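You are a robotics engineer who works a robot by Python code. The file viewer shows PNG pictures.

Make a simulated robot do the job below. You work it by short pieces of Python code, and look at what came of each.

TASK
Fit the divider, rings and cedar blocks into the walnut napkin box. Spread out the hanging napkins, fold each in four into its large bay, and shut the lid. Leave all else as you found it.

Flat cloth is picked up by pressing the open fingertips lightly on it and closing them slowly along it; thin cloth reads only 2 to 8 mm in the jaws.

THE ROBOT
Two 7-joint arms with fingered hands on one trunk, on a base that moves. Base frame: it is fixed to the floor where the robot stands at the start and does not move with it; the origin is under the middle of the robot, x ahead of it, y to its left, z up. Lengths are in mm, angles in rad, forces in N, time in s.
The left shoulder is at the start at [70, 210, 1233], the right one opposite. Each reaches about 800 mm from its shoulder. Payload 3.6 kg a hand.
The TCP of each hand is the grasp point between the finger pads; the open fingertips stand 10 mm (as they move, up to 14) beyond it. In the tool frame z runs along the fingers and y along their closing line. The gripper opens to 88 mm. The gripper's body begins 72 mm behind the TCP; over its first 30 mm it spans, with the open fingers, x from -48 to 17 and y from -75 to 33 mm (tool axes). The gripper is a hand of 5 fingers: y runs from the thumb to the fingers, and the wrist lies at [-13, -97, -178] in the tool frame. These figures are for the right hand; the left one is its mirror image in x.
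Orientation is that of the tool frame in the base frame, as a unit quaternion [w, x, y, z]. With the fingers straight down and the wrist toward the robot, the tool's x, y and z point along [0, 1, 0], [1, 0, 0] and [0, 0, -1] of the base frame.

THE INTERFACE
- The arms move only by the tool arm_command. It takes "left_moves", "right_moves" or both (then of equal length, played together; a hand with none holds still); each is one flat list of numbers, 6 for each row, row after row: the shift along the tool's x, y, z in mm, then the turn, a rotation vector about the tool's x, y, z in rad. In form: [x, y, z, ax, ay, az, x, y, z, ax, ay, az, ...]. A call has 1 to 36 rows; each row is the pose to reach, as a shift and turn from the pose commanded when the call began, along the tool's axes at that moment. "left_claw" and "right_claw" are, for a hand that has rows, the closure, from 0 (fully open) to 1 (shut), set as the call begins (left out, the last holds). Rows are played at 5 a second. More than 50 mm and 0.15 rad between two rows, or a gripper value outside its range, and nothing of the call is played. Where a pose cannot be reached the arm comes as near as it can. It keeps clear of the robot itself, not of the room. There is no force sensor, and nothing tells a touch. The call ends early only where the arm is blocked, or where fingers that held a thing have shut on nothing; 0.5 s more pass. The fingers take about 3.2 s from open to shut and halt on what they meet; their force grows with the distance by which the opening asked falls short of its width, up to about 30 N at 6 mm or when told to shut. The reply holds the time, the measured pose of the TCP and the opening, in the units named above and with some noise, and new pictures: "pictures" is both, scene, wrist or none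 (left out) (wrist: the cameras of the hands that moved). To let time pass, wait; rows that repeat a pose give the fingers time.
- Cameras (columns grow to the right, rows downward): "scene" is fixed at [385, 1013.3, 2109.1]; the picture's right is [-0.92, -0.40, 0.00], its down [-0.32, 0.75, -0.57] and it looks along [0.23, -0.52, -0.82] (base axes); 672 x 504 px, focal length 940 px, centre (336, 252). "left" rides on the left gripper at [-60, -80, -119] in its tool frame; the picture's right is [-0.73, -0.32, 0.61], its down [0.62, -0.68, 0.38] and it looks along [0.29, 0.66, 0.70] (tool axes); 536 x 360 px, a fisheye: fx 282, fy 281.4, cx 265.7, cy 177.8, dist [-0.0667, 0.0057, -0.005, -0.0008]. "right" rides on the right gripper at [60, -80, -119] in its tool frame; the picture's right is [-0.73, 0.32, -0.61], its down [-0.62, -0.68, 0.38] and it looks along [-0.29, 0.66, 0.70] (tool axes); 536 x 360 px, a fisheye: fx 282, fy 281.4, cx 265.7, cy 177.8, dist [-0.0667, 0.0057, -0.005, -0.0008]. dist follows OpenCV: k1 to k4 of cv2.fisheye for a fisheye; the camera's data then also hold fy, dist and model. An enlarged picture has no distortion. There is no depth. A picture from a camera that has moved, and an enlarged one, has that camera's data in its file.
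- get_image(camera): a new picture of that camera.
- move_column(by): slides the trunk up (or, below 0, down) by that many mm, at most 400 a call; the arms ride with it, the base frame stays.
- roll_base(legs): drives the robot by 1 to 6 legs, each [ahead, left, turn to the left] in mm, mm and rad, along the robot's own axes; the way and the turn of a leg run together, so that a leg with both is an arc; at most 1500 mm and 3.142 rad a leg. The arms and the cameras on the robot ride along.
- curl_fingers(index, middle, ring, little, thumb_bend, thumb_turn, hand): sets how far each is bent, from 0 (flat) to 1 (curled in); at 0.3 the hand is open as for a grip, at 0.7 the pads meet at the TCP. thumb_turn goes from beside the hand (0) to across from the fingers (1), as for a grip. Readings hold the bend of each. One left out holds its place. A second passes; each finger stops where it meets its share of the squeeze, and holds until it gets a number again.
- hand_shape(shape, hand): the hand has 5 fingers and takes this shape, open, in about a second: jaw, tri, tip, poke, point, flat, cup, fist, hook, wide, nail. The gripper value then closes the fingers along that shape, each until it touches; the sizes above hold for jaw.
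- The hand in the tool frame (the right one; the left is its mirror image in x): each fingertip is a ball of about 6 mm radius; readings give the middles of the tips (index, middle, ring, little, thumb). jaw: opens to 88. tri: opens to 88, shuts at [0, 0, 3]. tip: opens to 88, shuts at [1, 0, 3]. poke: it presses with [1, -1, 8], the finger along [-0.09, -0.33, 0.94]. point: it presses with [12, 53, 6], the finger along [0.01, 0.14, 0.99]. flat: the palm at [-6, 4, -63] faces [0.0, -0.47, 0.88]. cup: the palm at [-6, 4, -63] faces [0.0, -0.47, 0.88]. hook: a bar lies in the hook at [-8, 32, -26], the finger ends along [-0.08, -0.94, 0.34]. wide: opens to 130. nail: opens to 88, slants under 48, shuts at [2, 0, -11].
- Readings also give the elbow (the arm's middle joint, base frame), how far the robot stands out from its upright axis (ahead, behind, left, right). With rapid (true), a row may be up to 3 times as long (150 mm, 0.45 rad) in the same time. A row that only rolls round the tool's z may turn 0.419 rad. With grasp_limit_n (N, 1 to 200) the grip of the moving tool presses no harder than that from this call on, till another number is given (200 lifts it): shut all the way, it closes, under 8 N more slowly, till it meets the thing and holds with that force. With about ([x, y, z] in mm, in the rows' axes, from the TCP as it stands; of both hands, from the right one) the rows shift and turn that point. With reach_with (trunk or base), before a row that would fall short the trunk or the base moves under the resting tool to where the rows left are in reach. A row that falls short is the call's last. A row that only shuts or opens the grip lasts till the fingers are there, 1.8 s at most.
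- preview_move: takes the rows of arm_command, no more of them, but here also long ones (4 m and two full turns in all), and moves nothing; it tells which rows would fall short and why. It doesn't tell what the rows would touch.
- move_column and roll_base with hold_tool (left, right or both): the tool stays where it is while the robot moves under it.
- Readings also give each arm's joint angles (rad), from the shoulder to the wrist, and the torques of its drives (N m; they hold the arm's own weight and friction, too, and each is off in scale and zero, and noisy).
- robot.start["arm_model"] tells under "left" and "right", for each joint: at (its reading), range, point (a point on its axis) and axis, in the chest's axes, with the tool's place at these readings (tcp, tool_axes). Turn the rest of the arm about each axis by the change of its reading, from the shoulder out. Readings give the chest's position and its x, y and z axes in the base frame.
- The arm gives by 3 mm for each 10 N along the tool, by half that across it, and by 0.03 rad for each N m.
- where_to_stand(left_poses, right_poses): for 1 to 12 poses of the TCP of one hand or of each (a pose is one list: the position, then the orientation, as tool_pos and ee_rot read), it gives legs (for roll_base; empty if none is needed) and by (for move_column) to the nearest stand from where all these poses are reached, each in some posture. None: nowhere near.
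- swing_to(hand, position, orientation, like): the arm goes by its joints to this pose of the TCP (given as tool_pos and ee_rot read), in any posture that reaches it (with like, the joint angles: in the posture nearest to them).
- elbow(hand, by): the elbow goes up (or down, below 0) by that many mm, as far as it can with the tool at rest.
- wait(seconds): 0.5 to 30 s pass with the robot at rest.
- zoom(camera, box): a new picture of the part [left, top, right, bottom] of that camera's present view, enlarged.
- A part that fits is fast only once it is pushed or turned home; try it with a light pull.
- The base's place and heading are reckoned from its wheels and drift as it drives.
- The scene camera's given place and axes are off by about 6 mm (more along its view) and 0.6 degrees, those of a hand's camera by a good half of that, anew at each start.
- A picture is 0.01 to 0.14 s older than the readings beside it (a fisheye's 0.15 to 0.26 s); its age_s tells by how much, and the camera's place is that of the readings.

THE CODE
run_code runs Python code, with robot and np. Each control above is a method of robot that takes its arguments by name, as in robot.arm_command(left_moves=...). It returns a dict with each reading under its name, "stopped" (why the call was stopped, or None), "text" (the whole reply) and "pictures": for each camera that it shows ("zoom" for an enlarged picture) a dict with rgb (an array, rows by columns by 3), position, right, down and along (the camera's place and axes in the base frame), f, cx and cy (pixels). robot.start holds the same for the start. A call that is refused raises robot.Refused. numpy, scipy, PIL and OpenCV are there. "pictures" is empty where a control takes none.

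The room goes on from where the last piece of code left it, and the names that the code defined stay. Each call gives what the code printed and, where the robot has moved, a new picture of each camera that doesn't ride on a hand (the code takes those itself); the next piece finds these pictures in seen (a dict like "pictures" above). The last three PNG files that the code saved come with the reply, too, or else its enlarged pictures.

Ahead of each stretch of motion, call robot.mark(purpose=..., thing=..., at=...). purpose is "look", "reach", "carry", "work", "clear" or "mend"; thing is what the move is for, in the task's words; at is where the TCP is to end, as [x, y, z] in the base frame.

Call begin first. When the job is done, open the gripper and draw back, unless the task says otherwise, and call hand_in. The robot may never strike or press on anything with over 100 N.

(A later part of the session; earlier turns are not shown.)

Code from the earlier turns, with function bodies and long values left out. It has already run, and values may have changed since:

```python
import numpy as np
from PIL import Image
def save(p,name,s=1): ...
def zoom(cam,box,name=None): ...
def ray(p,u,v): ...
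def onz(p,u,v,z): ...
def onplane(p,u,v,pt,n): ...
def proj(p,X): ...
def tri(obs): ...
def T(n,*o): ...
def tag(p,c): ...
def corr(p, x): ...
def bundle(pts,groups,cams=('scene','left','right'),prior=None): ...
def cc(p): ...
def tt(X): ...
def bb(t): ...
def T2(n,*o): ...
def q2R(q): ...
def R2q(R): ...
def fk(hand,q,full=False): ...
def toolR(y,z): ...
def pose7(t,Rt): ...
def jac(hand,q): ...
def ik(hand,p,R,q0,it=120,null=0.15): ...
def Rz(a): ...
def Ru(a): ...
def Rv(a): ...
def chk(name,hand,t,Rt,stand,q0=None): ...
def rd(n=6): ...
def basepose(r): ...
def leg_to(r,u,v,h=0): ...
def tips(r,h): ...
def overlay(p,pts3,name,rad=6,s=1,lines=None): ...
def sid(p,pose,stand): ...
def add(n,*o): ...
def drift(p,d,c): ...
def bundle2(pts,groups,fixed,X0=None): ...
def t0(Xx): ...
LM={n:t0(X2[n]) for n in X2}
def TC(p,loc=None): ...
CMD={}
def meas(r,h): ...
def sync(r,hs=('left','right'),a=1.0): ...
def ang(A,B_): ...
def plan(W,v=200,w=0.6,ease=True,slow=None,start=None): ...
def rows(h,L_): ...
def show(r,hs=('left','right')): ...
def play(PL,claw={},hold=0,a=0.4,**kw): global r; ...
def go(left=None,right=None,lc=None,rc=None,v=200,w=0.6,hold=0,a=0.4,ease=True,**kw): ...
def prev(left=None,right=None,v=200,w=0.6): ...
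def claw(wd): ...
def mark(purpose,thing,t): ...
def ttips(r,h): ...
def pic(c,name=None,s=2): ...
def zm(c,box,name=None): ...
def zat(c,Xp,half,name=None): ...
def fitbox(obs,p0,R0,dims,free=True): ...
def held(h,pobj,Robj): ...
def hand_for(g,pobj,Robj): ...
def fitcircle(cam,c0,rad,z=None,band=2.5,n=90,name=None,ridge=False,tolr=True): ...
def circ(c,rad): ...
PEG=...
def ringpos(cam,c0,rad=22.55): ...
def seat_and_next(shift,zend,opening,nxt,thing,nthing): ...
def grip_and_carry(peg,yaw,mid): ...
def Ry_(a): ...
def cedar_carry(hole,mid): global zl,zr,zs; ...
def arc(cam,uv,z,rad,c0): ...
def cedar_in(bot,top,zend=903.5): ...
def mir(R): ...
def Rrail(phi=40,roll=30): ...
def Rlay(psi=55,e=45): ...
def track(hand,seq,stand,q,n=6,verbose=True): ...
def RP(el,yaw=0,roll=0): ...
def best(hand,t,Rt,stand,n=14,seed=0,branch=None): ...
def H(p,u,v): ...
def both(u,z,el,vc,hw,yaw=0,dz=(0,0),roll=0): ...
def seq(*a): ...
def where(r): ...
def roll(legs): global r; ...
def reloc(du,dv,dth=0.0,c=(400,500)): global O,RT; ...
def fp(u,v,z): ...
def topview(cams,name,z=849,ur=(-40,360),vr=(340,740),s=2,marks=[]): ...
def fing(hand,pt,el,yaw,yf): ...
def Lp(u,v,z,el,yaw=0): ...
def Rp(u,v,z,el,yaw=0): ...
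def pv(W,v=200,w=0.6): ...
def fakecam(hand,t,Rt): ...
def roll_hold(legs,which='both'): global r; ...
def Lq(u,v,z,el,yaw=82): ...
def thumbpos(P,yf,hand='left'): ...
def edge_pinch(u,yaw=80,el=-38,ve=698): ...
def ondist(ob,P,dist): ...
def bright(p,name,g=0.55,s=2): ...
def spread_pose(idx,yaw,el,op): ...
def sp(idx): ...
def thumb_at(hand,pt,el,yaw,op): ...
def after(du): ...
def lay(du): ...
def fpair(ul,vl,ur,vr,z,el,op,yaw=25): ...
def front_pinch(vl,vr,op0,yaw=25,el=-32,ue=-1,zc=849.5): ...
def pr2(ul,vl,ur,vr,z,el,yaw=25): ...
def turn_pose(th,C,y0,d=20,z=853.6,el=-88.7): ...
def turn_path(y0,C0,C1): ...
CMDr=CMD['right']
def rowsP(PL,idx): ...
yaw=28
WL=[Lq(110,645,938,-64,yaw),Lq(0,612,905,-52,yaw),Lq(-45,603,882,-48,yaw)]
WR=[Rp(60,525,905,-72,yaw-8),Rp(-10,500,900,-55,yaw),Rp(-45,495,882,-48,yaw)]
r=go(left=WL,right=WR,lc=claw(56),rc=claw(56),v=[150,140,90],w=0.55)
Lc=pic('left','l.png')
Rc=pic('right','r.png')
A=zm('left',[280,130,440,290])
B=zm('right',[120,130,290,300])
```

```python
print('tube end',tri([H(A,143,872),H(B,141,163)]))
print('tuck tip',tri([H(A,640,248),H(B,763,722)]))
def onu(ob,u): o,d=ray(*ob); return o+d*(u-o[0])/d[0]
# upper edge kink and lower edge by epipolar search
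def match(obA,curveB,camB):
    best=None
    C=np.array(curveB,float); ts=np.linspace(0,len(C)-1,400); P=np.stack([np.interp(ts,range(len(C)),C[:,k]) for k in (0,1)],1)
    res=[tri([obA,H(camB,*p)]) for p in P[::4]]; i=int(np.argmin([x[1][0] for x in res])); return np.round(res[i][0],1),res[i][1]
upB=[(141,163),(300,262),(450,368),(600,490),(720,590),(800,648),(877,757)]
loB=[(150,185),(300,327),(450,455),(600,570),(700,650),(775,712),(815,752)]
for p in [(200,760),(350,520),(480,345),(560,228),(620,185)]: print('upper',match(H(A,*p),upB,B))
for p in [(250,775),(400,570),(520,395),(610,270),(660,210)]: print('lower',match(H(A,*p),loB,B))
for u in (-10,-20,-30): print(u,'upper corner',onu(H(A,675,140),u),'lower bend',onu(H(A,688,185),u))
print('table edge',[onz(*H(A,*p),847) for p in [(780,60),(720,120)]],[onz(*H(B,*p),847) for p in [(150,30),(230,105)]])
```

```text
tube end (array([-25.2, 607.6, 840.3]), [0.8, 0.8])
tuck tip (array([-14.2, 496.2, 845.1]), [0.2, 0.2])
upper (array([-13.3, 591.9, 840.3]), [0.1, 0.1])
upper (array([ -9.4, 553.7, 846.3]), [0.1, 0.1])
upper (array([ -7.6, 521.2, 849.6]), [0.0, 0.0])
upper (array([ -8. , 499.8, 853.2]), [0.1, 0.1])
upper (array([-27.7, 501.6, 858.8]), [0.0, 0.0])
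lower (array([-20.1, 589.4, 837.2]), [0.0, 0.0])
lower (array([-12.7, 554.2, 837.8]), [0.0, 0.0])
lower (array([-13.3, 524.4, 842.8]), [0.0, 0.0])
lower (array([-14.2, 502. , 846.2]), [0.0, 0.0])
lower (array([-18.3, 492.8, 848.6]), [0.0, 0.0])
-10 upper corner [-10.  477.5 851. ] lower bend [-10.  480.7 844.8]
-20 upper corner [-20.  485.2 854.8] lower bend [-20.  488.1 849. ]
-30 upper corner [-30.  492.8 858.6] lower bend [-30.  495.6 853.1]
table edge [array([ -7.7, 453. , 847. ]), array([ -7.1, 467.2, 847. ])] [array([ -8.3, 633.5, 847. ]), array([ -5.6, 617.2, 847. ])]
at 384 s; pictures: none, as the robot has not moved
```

```python
sync(r,a=0.5)
vl,vr=588,506
Wp=[fpair(-8,vl-2,-8,vr+2,878,-45,56,yaw),fpair(20,vl-7,20,vr+7,868,-42,56,yaw),fpair(25,vl-8,25,vr+8,859,-42,56,yaw),fpair(25,vl-8,25,vr+8,854,-42,56,yaw)]
Wd=[fpair(8,vl-8,8,vr+8,854,-33,56,yaw)]
for P in Wp+Wd: print(np.round(P[0][0]),np.round(thumbpos(P[0],34)),np.round(P[1][0]),np.round(thumbpos(P[1],34)))
g=pv(seq(*(Wp+Wd)),v=60); print(g)
if 'every row' in g[1][0]:
    r=go(**seq(*Wp),v=[70,60,35,20],w=0.5,a=0)
    print(ttips(r,'left')[[0,1,4]],ttips(r,'right')[[0,1,4]])
    if not r['stopped']:
        r=go(**seq(*Wd),v=35,w=0.4,a=0)
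        print(ttips(r,'left')[[0,1,4]],ttips(r,'right')[[0,1,4]])
    A=zat('left',[-15,547,845],100); B=zat('right',[-15,547,845],100)
    Image.fromarray(np.hstack([A['rgb'],B['rgb']]).astype(np.uint8)).save('m.png')
```

```text
[-32. 597. 856.] [-52. 607. 829.] [-32. 497. 856.] [-52. 487. 829.]
[ -3. 591. 845.] [-22. 601. 817.] [ -3. 503. 845.] [-22. 493. 817.]
[  2. 590. 836.] [-17. 600. 808.] [  2. 504. 836.] [-17. 494. 808.]
[  2. 590. 831.] [-17. 600. 803.] [  2. 504. 831.] [-17. 494. 803.]
[-12. 588. 827.] [-26. 596. 796.] [-12. 506. 827.] [-26. 498. 796.]
(11, ['every row is in reach'])
t 386.5 stopped: None chest z 1233.8
  left [  1.3 589.9 831.5] off [-0.7 -0.1  0.8] [ 0.1 -0.1 -0.1] w 56.3 q [0.19, 0.78, -1.47, 1.99, -1.45, -0.93, 1.93]
  right [  1.9 504.2 831.4] off [-0.1  0.1  0.7] [ 0.  -0.2  0.2] w 57.2 q [0.49, 0.77, -1.83, 1.99, -1.34, -1.14, 1.98]
[[ 21.6 573.8 855.8]
 [ 28.5 586.3 855.5]
 [-17.2 601.  803.3]] [[ 21.8 520.3 855.3]
 [ 28.8 508.4 855.5]
 [-15.7 494.4 803.6]]
t 388.2 stopped: None chest z 1234.0
  left [-11.2 588.1 828. ] off [ 0.3 -0.   0.9] [-0.  -0.   0.1] w 55.9 q [0.17, 0.74, -1.52, 1.86, -1.71, -1.05, 2.12]
  right [-11.6 506.  828.5] off [-0.1  0.1  1.4] [ 0.3 -0.2 -0. ] w 57.9 q [0.36, 0.73, -1.76, 1.86, -1.61, -1.2, 2.12]
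[[  4.2 573.7 855.2]
 [ 12.5 586.5 855.7]
 [-25.7 596.9 796.8]] [[  5.5 520.7 855.4]
 [ 11.8 508.2 855.8]
 [-25.2 498.7 797.9]]
at 389 s; pictures: scene, m.png
```

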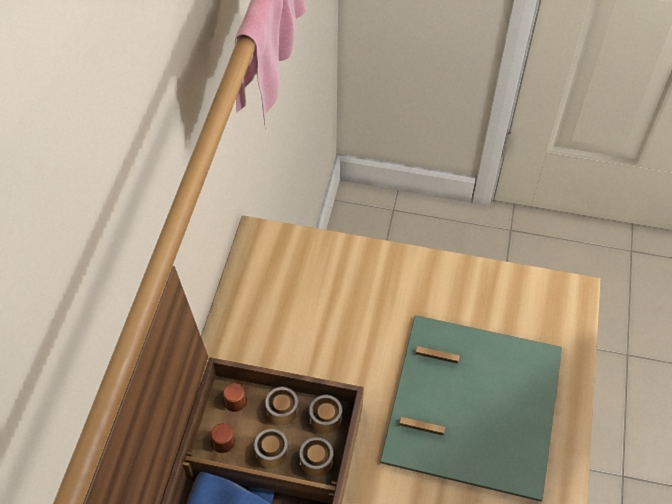

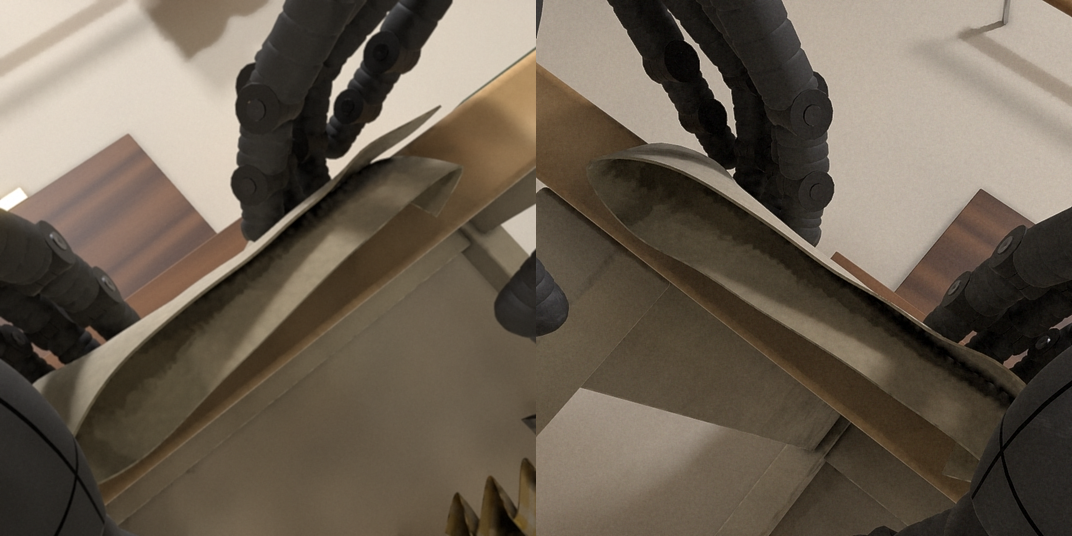

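```python
def match1(obA,curveB,camB):
    C=np.array(curveB,float); ts=np.linspace(0,len(C)-1,150); P=np.stack([np.interp(ts,range(len(C)),C[:,k]) for k in (0,1)],1)
    res=[tri([obA,(camB,*p)]) for p in P]; i=int(np.argmin([x[1][0] for x in res])); return np.round(res[i][0],1),res[i][1]
bright(A,'a.png',g=0.7); bright(B,'b.png',g=0.7)
print('tuck tip',tri([(A,437,215),(B,941-536,476)]))
```

```text
tuck tip (array([-18.9, 496.1, 825.5]), [2.0, 2.0])
at 389 s; pictures: a.png, b.png
```

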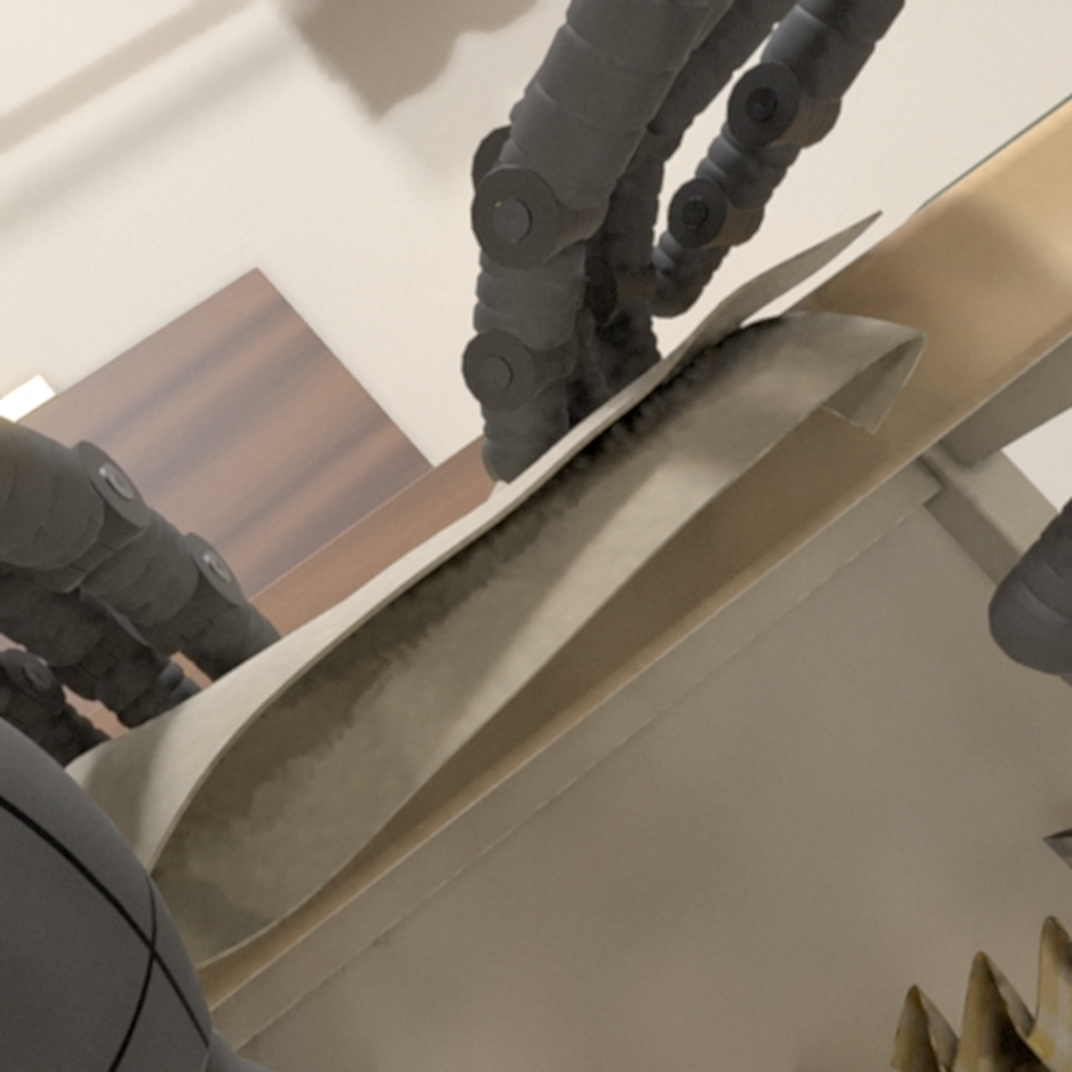

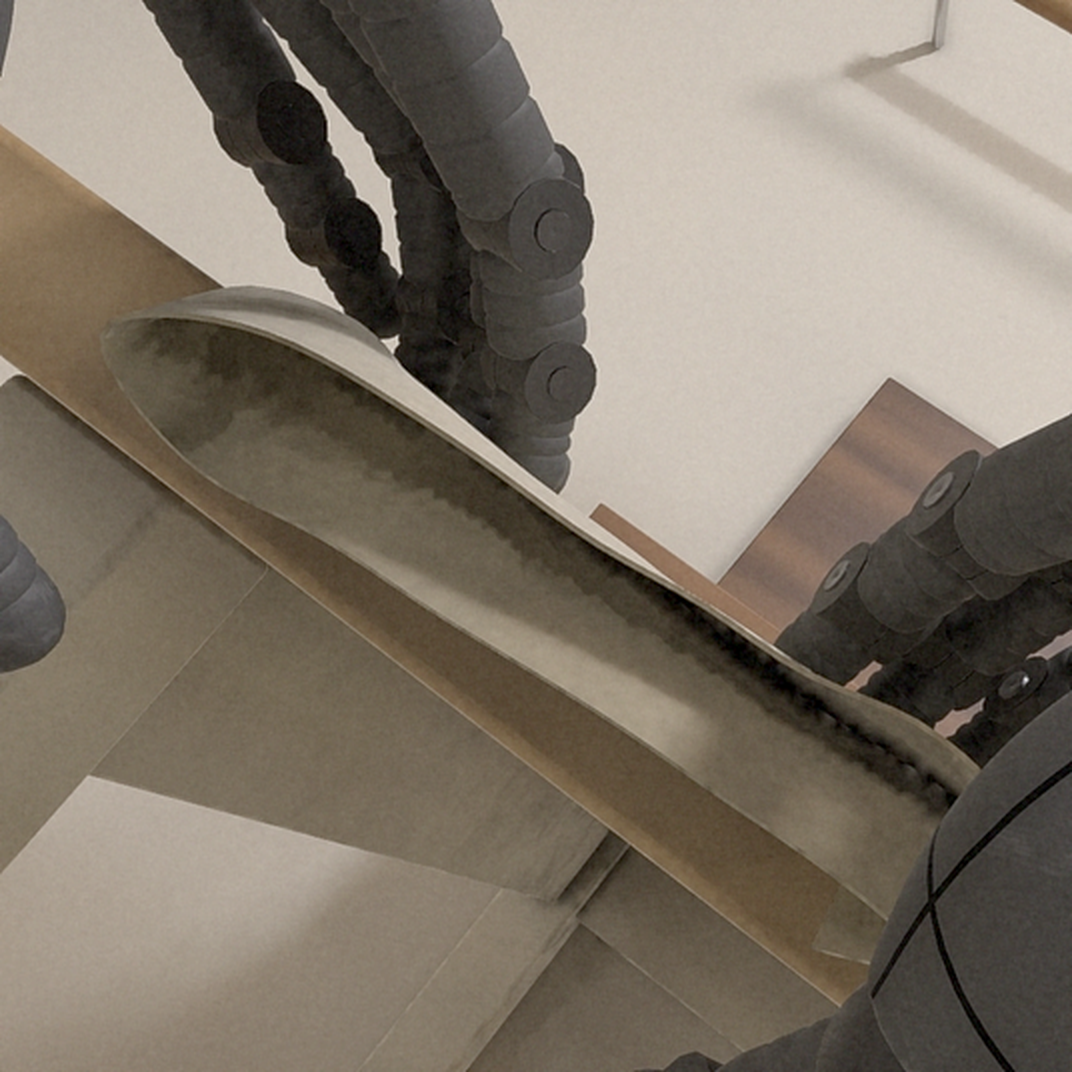

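```python
loB=np.array([(103,340),(125,400),(170,450),(240,500),(320,538),(420,600),(520,660),(620,725),(720,797),(820,868),(885,918)])/2
upB=np.array([(105,330),(160,316),(240,330),(320,363),(420,425),(520,490),(620,558),(720,613),(820,675),(900,712),(975,768)])/2
for p in [(205,965),(290,915),(380,830),(470,740),(560,650),(650,560),(740,475),(820,405),(880,358)]: print('lower',match1(H(A,*p),loB,B))
for p in [(155,868),(210,775),(290,685),(400,595),(500,520),(600,432),(680,352),(760,275)]: print('upper',match1(H(A,*p),upB,B))
print('tuck tip',tri([H(A,875,432),H(B,813,950)]))
```

```text
lower (array([-30.6, 602.7, 826.4]), [0.0, 0.0])
lower (array([-40.1, 593.6, 825.4]), [0.0, 0.0])
lower (array([-56.3, 584.5, 827.1]), [0.0, 0.0])
lower (array([-21.6, 563.7, 827.8]), [0.0, 0.0])
lower (array([-19.4, 547.5, 829.6]), [0.0, 0.0])
lower (array([ -8.5, 525.7, 831.7]), [0.0, 0.0])
lower (array([ 16.5, 492.2, 833.8]), [0.0, 0.0])
lower (array([-11.6, 494.1, 833.3]), [1.0, 1.0])
lower (array([-26.5, 494.5, 832.7]), [1.3, 1.3])
upper (array([-32.3, 601.2, 837.1]), [0.0, 0.0])
upper (array([-30.9, 590.9, 841.5]), [0.0, 0.0])
upper (array([-25.4, 577.2, 844.7]), [0.0, 0.0])
upper (array([-26.3, 560.9, 845.4]), [0.0, 0.0])
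upper (array([-32.1, 548.2, 845. ]), [0.0, 0.0])
upper (array([-31.3, 531.7, 846.4]), [0.0, 0.0])
upper (array([-25.1, 513.2, 849.3]), [0.0, 0.0])
upper (array([-20.2, 494. , 852. ]), [0.0, 0.0])
tuck tip (array([-18.7, 496. , 825.6]), [1.6, 1.6])
at 389 s; pictures: none, as the robot has not moved
```

```python
def front_pinch(vl,vr,op0,yaw=25,el=-32,ue=-1,zc=849.5):
    out={'left':[],'right':[]}; n=int(np.ceil(op0/27.5/0.2))+1
    for i in range(1,n+1):
        op=max(1.5,op0-27.5*(0.2*i+0.3)); s=1-op/op0
        for h,vv,sg in (('left',vl,1),('right',vr,-1)):
            R_=RP(el,yaw); R_=mir(R_) if h=='left' else R_
            th=R_@np.array([0,-op/2-7,2.5]); fi=R_@np.array([0,op/2+6,3.])
            zf=zc+11.5+3*np.sin(np.pi*s); ut=ue-8.5-max(0,op-30)*0.45
            out[h].append((np.array([ut-th[0],vv-0.7*th[1],zf-fi[2]]),R_))
    return out
r=play({h:[(CMD[h][0]+[0,0,6],CMD[h][1])] for h in CMD},a=0)
PLp=front_pinch(588,509,56,yaw=yaw,el=-33,zc=850.5)
r=play(PLp,{'left':1.0,'right':1.0},grasp_limit_n=10,a=0)
print(r['left_fingertips'],r['right_fingertips'])
A=zat('left',[-15,547,850],100); B=zat('right',[-15,547,850],100)
Image.fromarray(np.hstack([A['rgb'],B['rgb']]).astype(np.uint8)).save('m.png')
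```

```text
t 389.7 stopped: None chest z 1233.9
  left [-11.5 587.7 832.7] off [ 0.  -0.4 -0.4] [0.1 0.1 0. ] w 55.0 q [0.16, 0.75, -1.51, 1.88, -1.7, -1.04, 2.1]
  right [-11.2 505.9 833.3] off [ 0.3 -0.   0.2] [ 0.2 -0.1  0. ] w 56.5 q [0.36, 0.74, -1.76, 1.88, -1.6, -1.19, 2.1]
t 393.4 stopped: None chest z 1233.1
  left [ -8.3 587.3 858.3] off [-0.7 -0.1  0.1] [0.1 0.1 0. ] w 0.0 q [0.19, 0.78, -1.52, 1.99, -1.63, -1.03, 2.02]
  right [ -8.5 509.7 859. ] off [-0.8 -0.   0.8] [ 0.2 -0.2  0.1] w 0.0 q [0.37, 0.78, -1.74, 1.99, -1.56, -1.16, 2.03]
[[-5.4, 2.5, 4.1], [9.5, 0.1, 4.5], [22.2, -1.0, 0.0], [35.6, 35.6, -10.1], [0.3, -8.8, 2.9]] [[4.9, 2.5, 3.2], [-8.7, 2.4, 4.5], [-23.4, -1.6, 0.1], [-35.8, 0.5, -9.8], [1.2, -8.9, 4.3]]
at 393 s; pictures: scene, m.png
```

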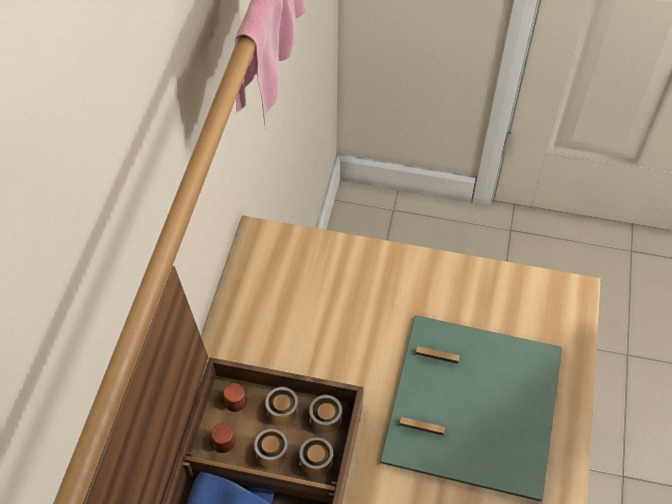

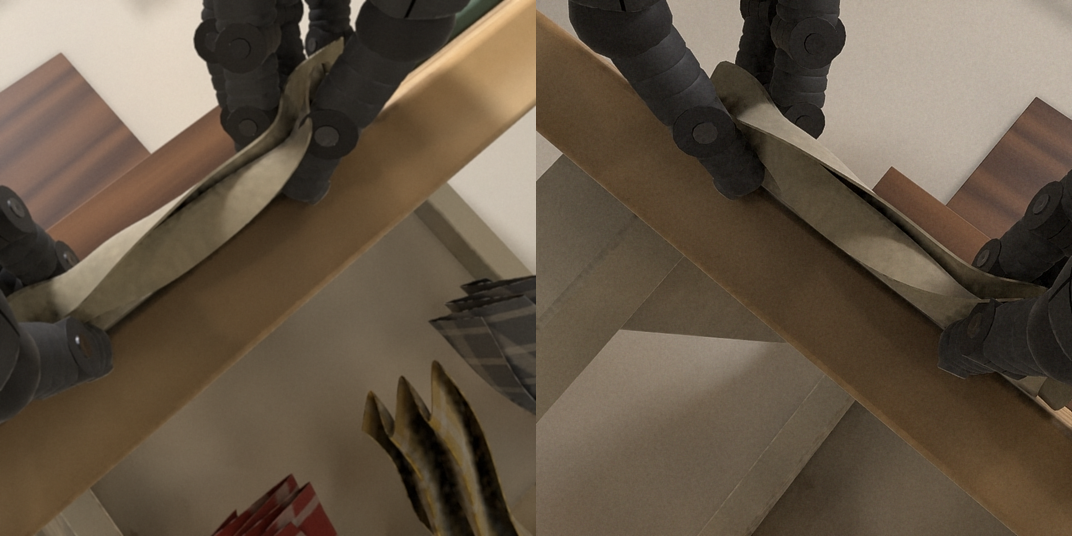

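```python
hw=39; VB=589
L1=[both(0,880,-36,548.5,hw,yaw),both(70,965,-48,552,hw,yaw),both(175,1080,-58,565,hw,yaw),both(235,1165,-62,580,hw,yaw),both(262,1195,-64,VB,hw,yaw)]
def drape1(du=0): return [both(366+du,1160,-66,VB,hw,yaw),both(368+du,1122,-66,VB,hw,yaw),both(402+du,1098,-66,VB,hw,yaw),both(465+du,1042,-66,VB,hw,yaw),both(518+du,988,-64,VB,hw,yaw)]
def drape2(du=0): return [both(492+du,970,-66,VB,hw,yaw),both(448+du,935,-72,VB,hw,yaw),both(414+du,892,-80,VB,hw,yaw)]
print(pv(seq(*L1),v=150))
print(pv(seq(*(L1+drape1(-97)+drape2(-97))),v=150))
for h,vv in (('left',VB+hw),('right',VB-hw)):
    R_=RP(-64,yaw); R_=mir(R_) if h=='left' else R_
    print(best(h,[518,vv,988],R_,(-233,553,0,1234),n=6,branch=-1))
```

```text
(18, ['every row is in reach'])
(31, ['every row is in reach'])
(array([ 1.2,  0.3, -1.2,  0.9,  1.1, -0.4,  0.1]), np.float64(2.390243071441057e-13), 0.7493021632954966, array([ 347.2,  287.1, -102.7]))
(array([ 1.2,  0.2, -1.3,  0.8,  0.9, -0.4,  0.3]), np.float64(3.201572591241423e-13), 0.572925048757204, array([ 359.4, -237.4,  -97.2]))
at 393 s; pictures: scene
```

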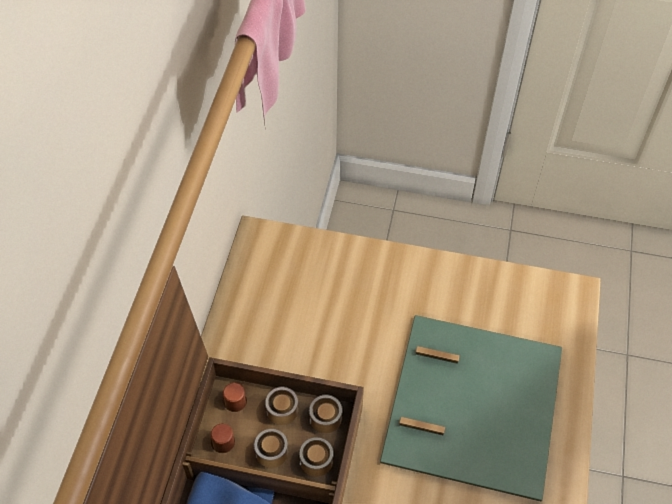

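```python
mark('carry','cream napkin',[414,VB,892])
r=go(**seq(*L1),v=[50,110,140,140,100],w=0.5)
print(r['left_fingertips'],r['right_fingertips'])
Lc=pic('left','l.png'); Rc=pic('right','r.png')
```

```text
t 399.0 stopped: None chest z 1233.7
  left [ 261.1  627.2 1195. ] off [-0.9 -0.8 -0. ] [-0.1 -0.4 -0.2] w 0.0 q [1.43, 0.76, -1.13, 1.91, 0.91, -1.02, 0.71]
  right [ 261.5  550.3 1195. ] off [-0.5  0.3 -0. ] [ 0.4 -0.1  0.3] w 0.0 q [1.55, 0.56, -1.29, 1.83, 0.81, -1.05, 0.9]
[[-5.2, 2.7, 2.8], [9.7, 1.1, 5.0], [22.2, -1.0, 0.0], [35.6, 35.6, -10.1], [0.1, -9.8, 3.1]] [[4.6, 0.2, 2.4], [-8.8, 1.0, 4.8], [-23.0, -2.4, -0.5], [-35.8, 0.5, -9.8], [-0.8, -9.5, 5.2]]
at 399 s; pictures: scene, l.png, r.png
```

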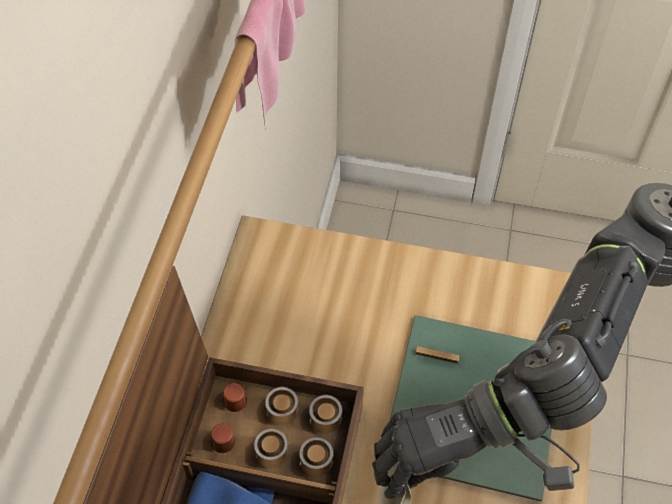

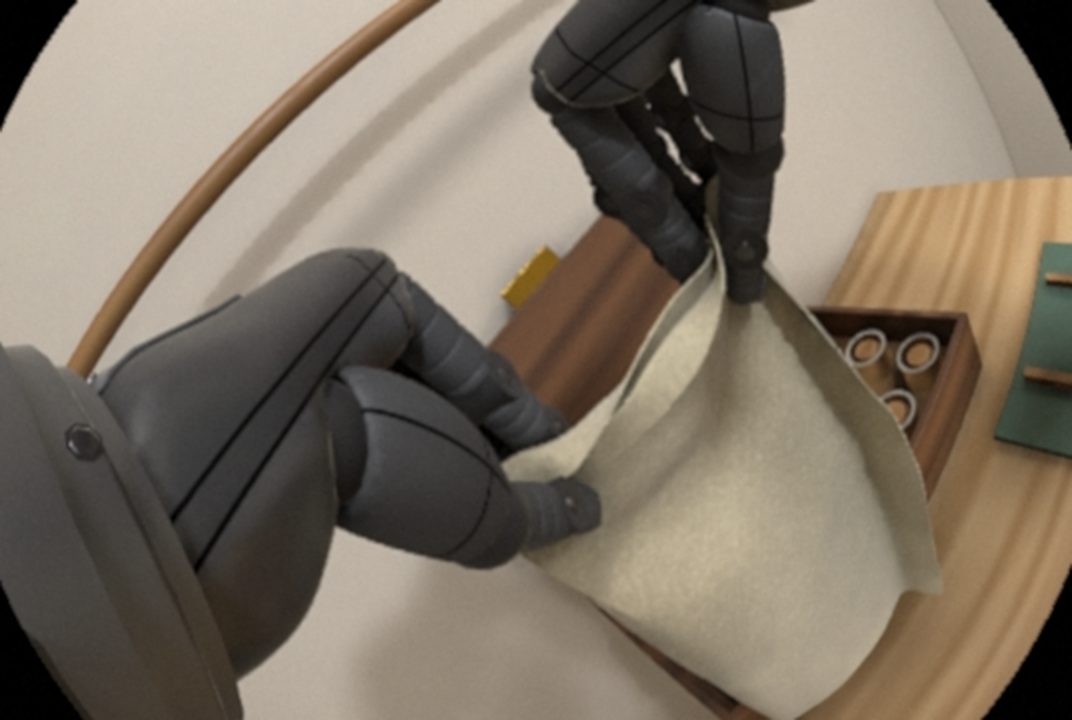

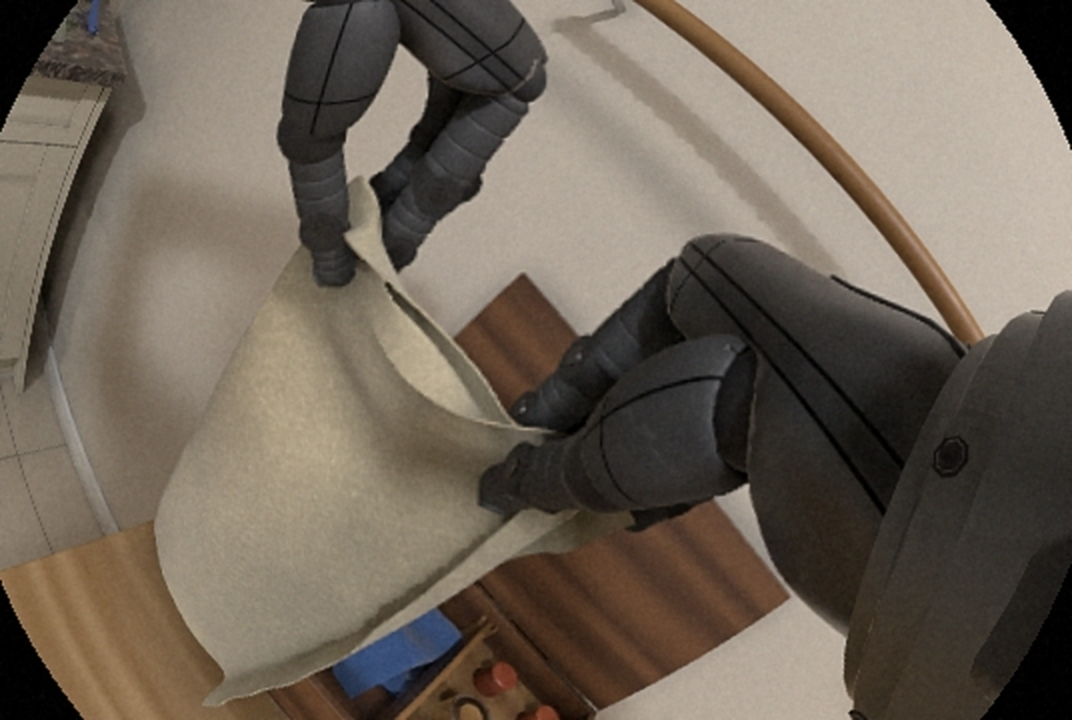

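```python
A=zm('left',[330,90,490,320]); B=zm('right',[200,190,340,330]); C=zm('right',[60,230,220,360])
bright(A,'a.png',g=0.8); bright(B,'b.png',g=0.7); bright(C,'c.png',g=0.8)
```

```text
at 399 s; pictures: a.png, b.png, c.png
```

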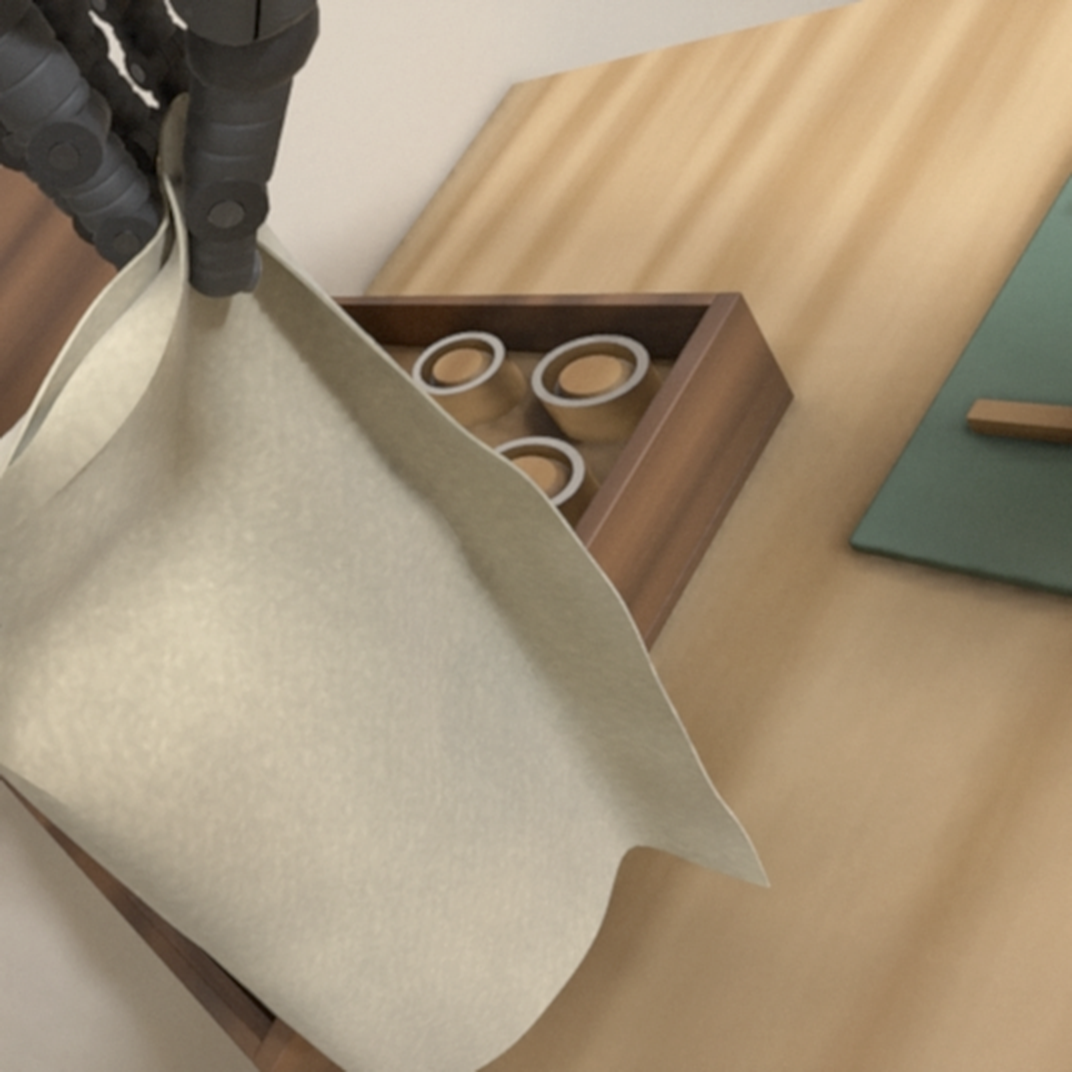

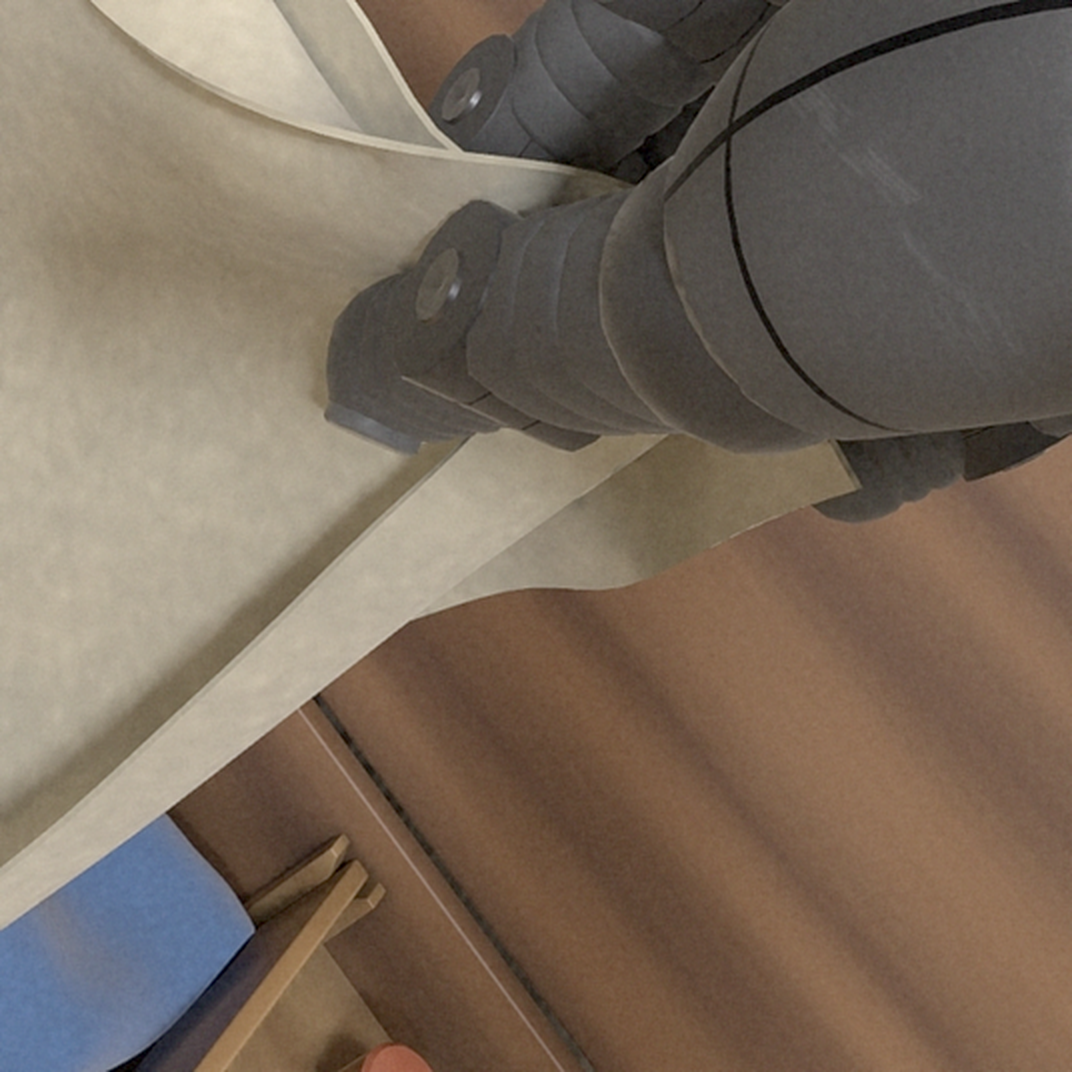

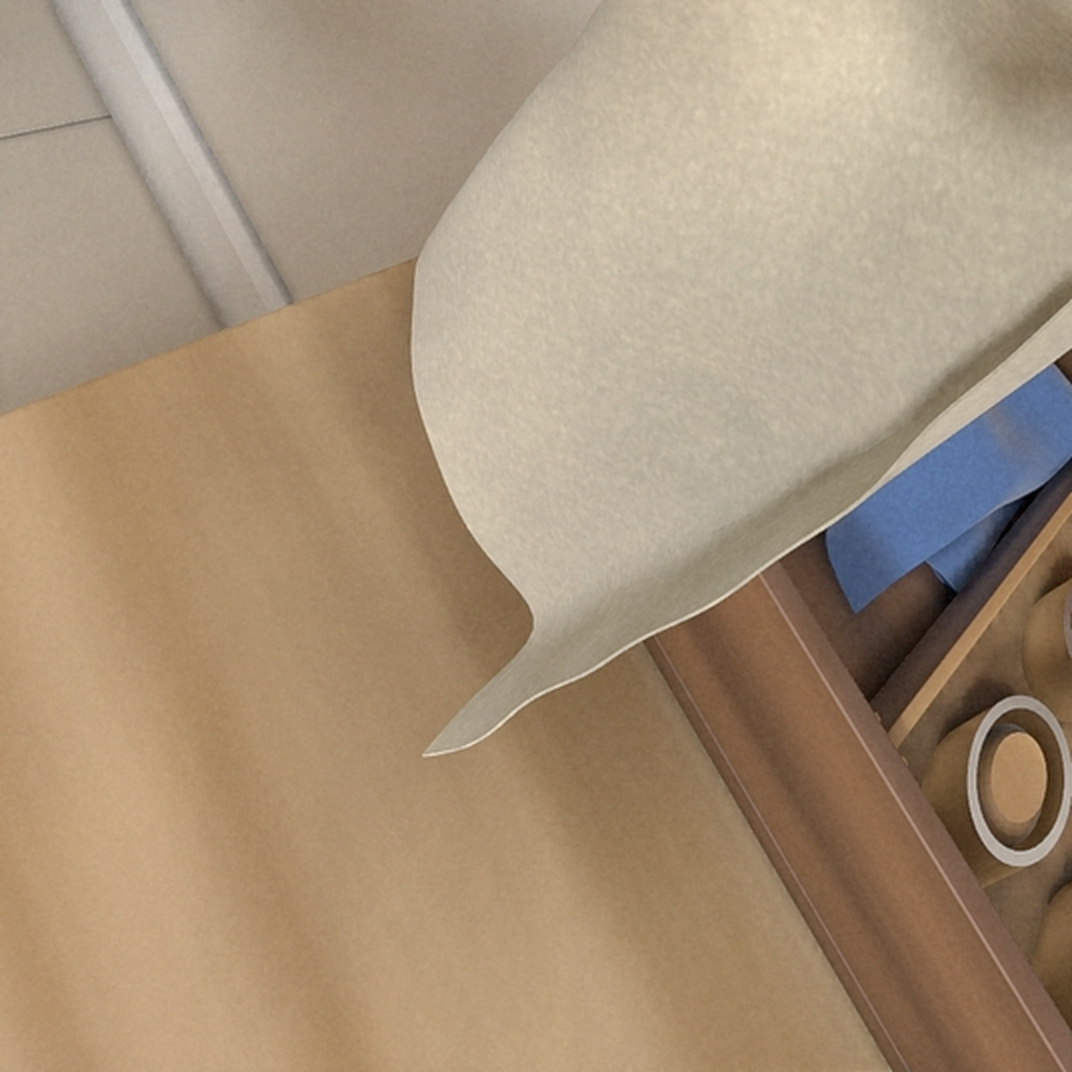

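```python
print('flap corner',tri([H(A,769,885),H(C,423,756)]))
print('crease end',tri([H(A,632,848),H(C,533,622)]))
print('left bottom',tri([H(Lc,792,718),H(Rc,157,520)]))
print('flap mid',match1(H(A,620,595),np.array([(423,756),(540,693),(650,637),(760,572),(880,485),(930,425)])/2,C))
```

```text
flap corner (array([239.7, 546.9, 933.1]), [0.5, 0.5])
crease end (array([267.5, 556. , 935.1]), [0.3, 0.3])
left bottom (array([275.8, 655.3, 955.7]), [1.0, 1.0])
flap mid (array([ 237.7,  534.4, 1061.6]), [0.0, 0.0])
at 399 s; pictures: none, as the robot has not moved
```

```python
print(where(r))
roll([leg_to(r,-237,552)])
Lc=pic('left','l.png'); Rc=pic('right','r.png')
overlay(Lc,[PEG[i] for i in range(4)] if isinstance(PEG,list) else [LM['peg%d'%i] for i in (1,2,3,4)],'l.png',rad=11,s=2,lines=[[LM['boxNR'],LM['boxFR']]])
overlay(Rc,[LM['peg%d'%i] for i in (1,2,3,4)]+[LM['lidR'],LM['lidL']],'r.png',rad=11,s=2,lines=[[LM['boxNL'],LM['boxNL']+[0,-50,0]]])
```

```text
(array([-337.5,  552.3]), np.float64(0.12746020552895995))
t 401.1 stopped: None chest z 1233.7
  left [ 364.2  625.4 1194. ] off [-0.3  3.7 -1. ] [ 0.3  0.4 -0.2] w 0.0 q [1.44, 0.76, -1.14, 1.9, 0.92, -1.03, 0.7]
  right [ 364.5  548.6 1193.4] off [-0.1  4.5 -1.6] [0.1 0.2 0.1] w 0.0 q [1.55, 0.55, -1.29, 1.82, 0.81, -1.05, 0.9]
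base (array([-234.7,  546.2]), np.float64(0.12746020552895995))
at 402 s; pictures: scene, l.png, r.png
```

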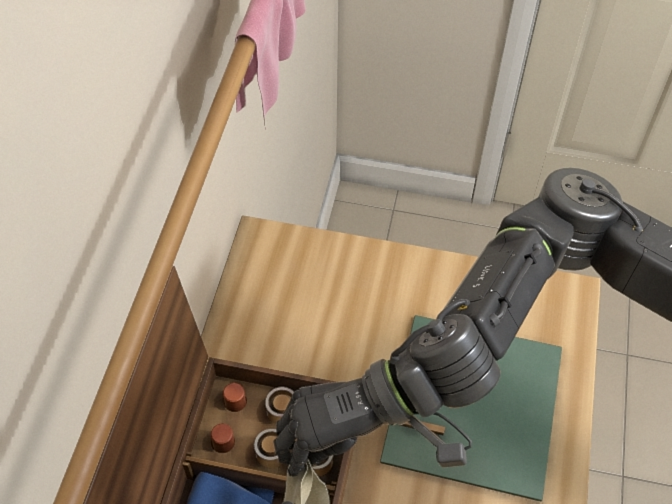

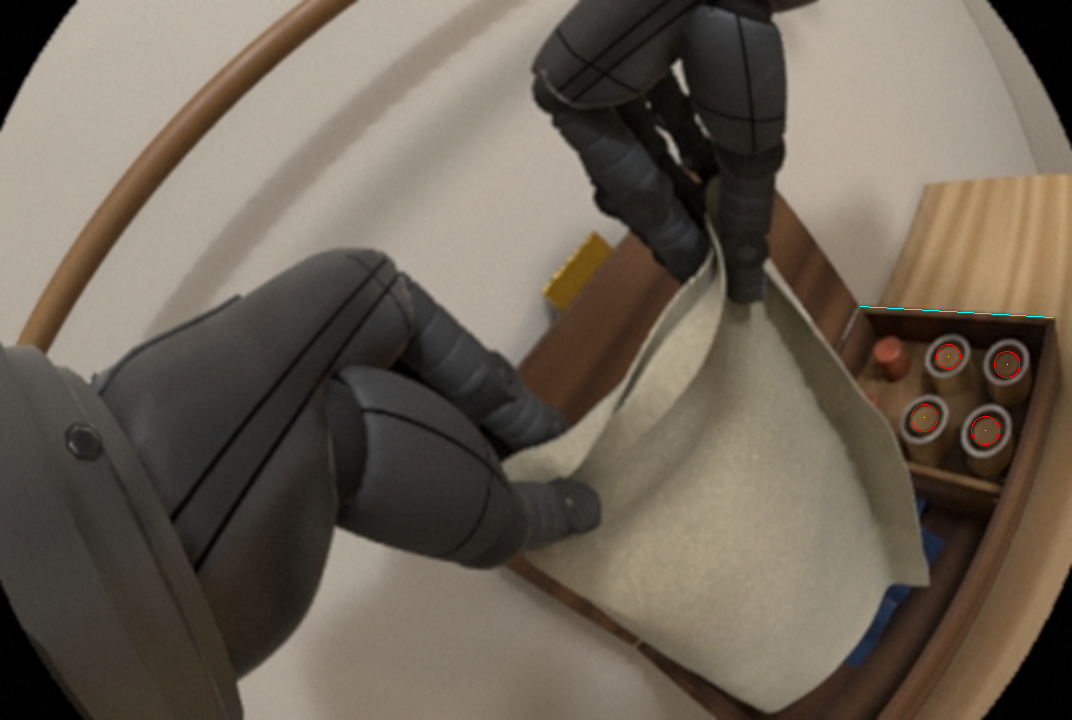

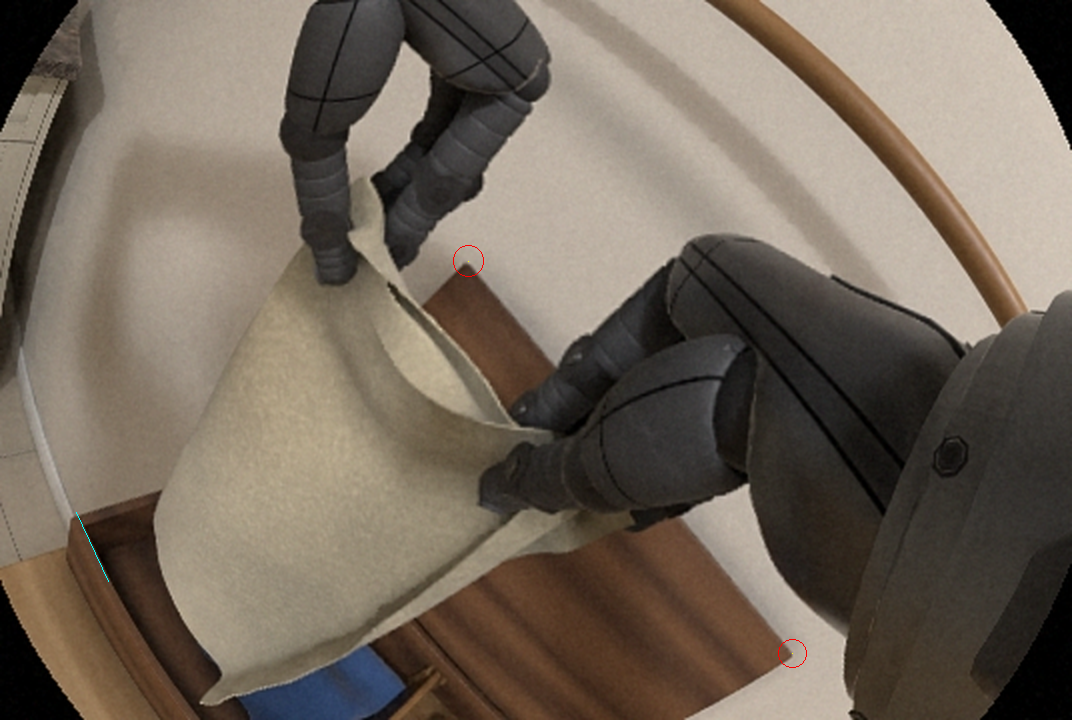

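```python
sync(r); VB=586; hw=40
D1=[both(374,1160,-66,581,hw,yaw),both(376,1117,-66,578,hw,yaw),both(403,1093,-66,581,hw,yaw),both(466,1036,-66,VB,hw,yaw),both(521,986,-64,VB,hw,yaw)]
mark('work','cream napkin',[414,VB,892])
r=go(**seq(*D1),v=[80,70,70,90,80],w=0.5)
Lc=pic('left'); Rc=pic('right'); bright(Lc,'l.png',g=0.75); bright(Rc,'r.png',g=0.75)
topview([Lc,Rc],'tv.png',z=866,ur=(330,570),vr=(440,700),s=2.5)
```

```text
t 406.4 stopped: None chest z 1234.1
  left [520.7 626.3 988.3] off [-0.3  0.3  2.3] [ 0.2 -0.3  0.1] w 0.0 q [1.23, 0.38, -1.32, 0.95, 1.07, -0.38, 0.19]
  right [520.5 545.8 987.3] off [-0.5 -0.2  1.3] [ 0.1 -0.2  0.2] w 0.0 q [1.3, 0.18, -1.47, 0.82, 0.96, -0.35, 0.43]
at 406 s; pictures: scene, l.png, r.png, tv.png
```

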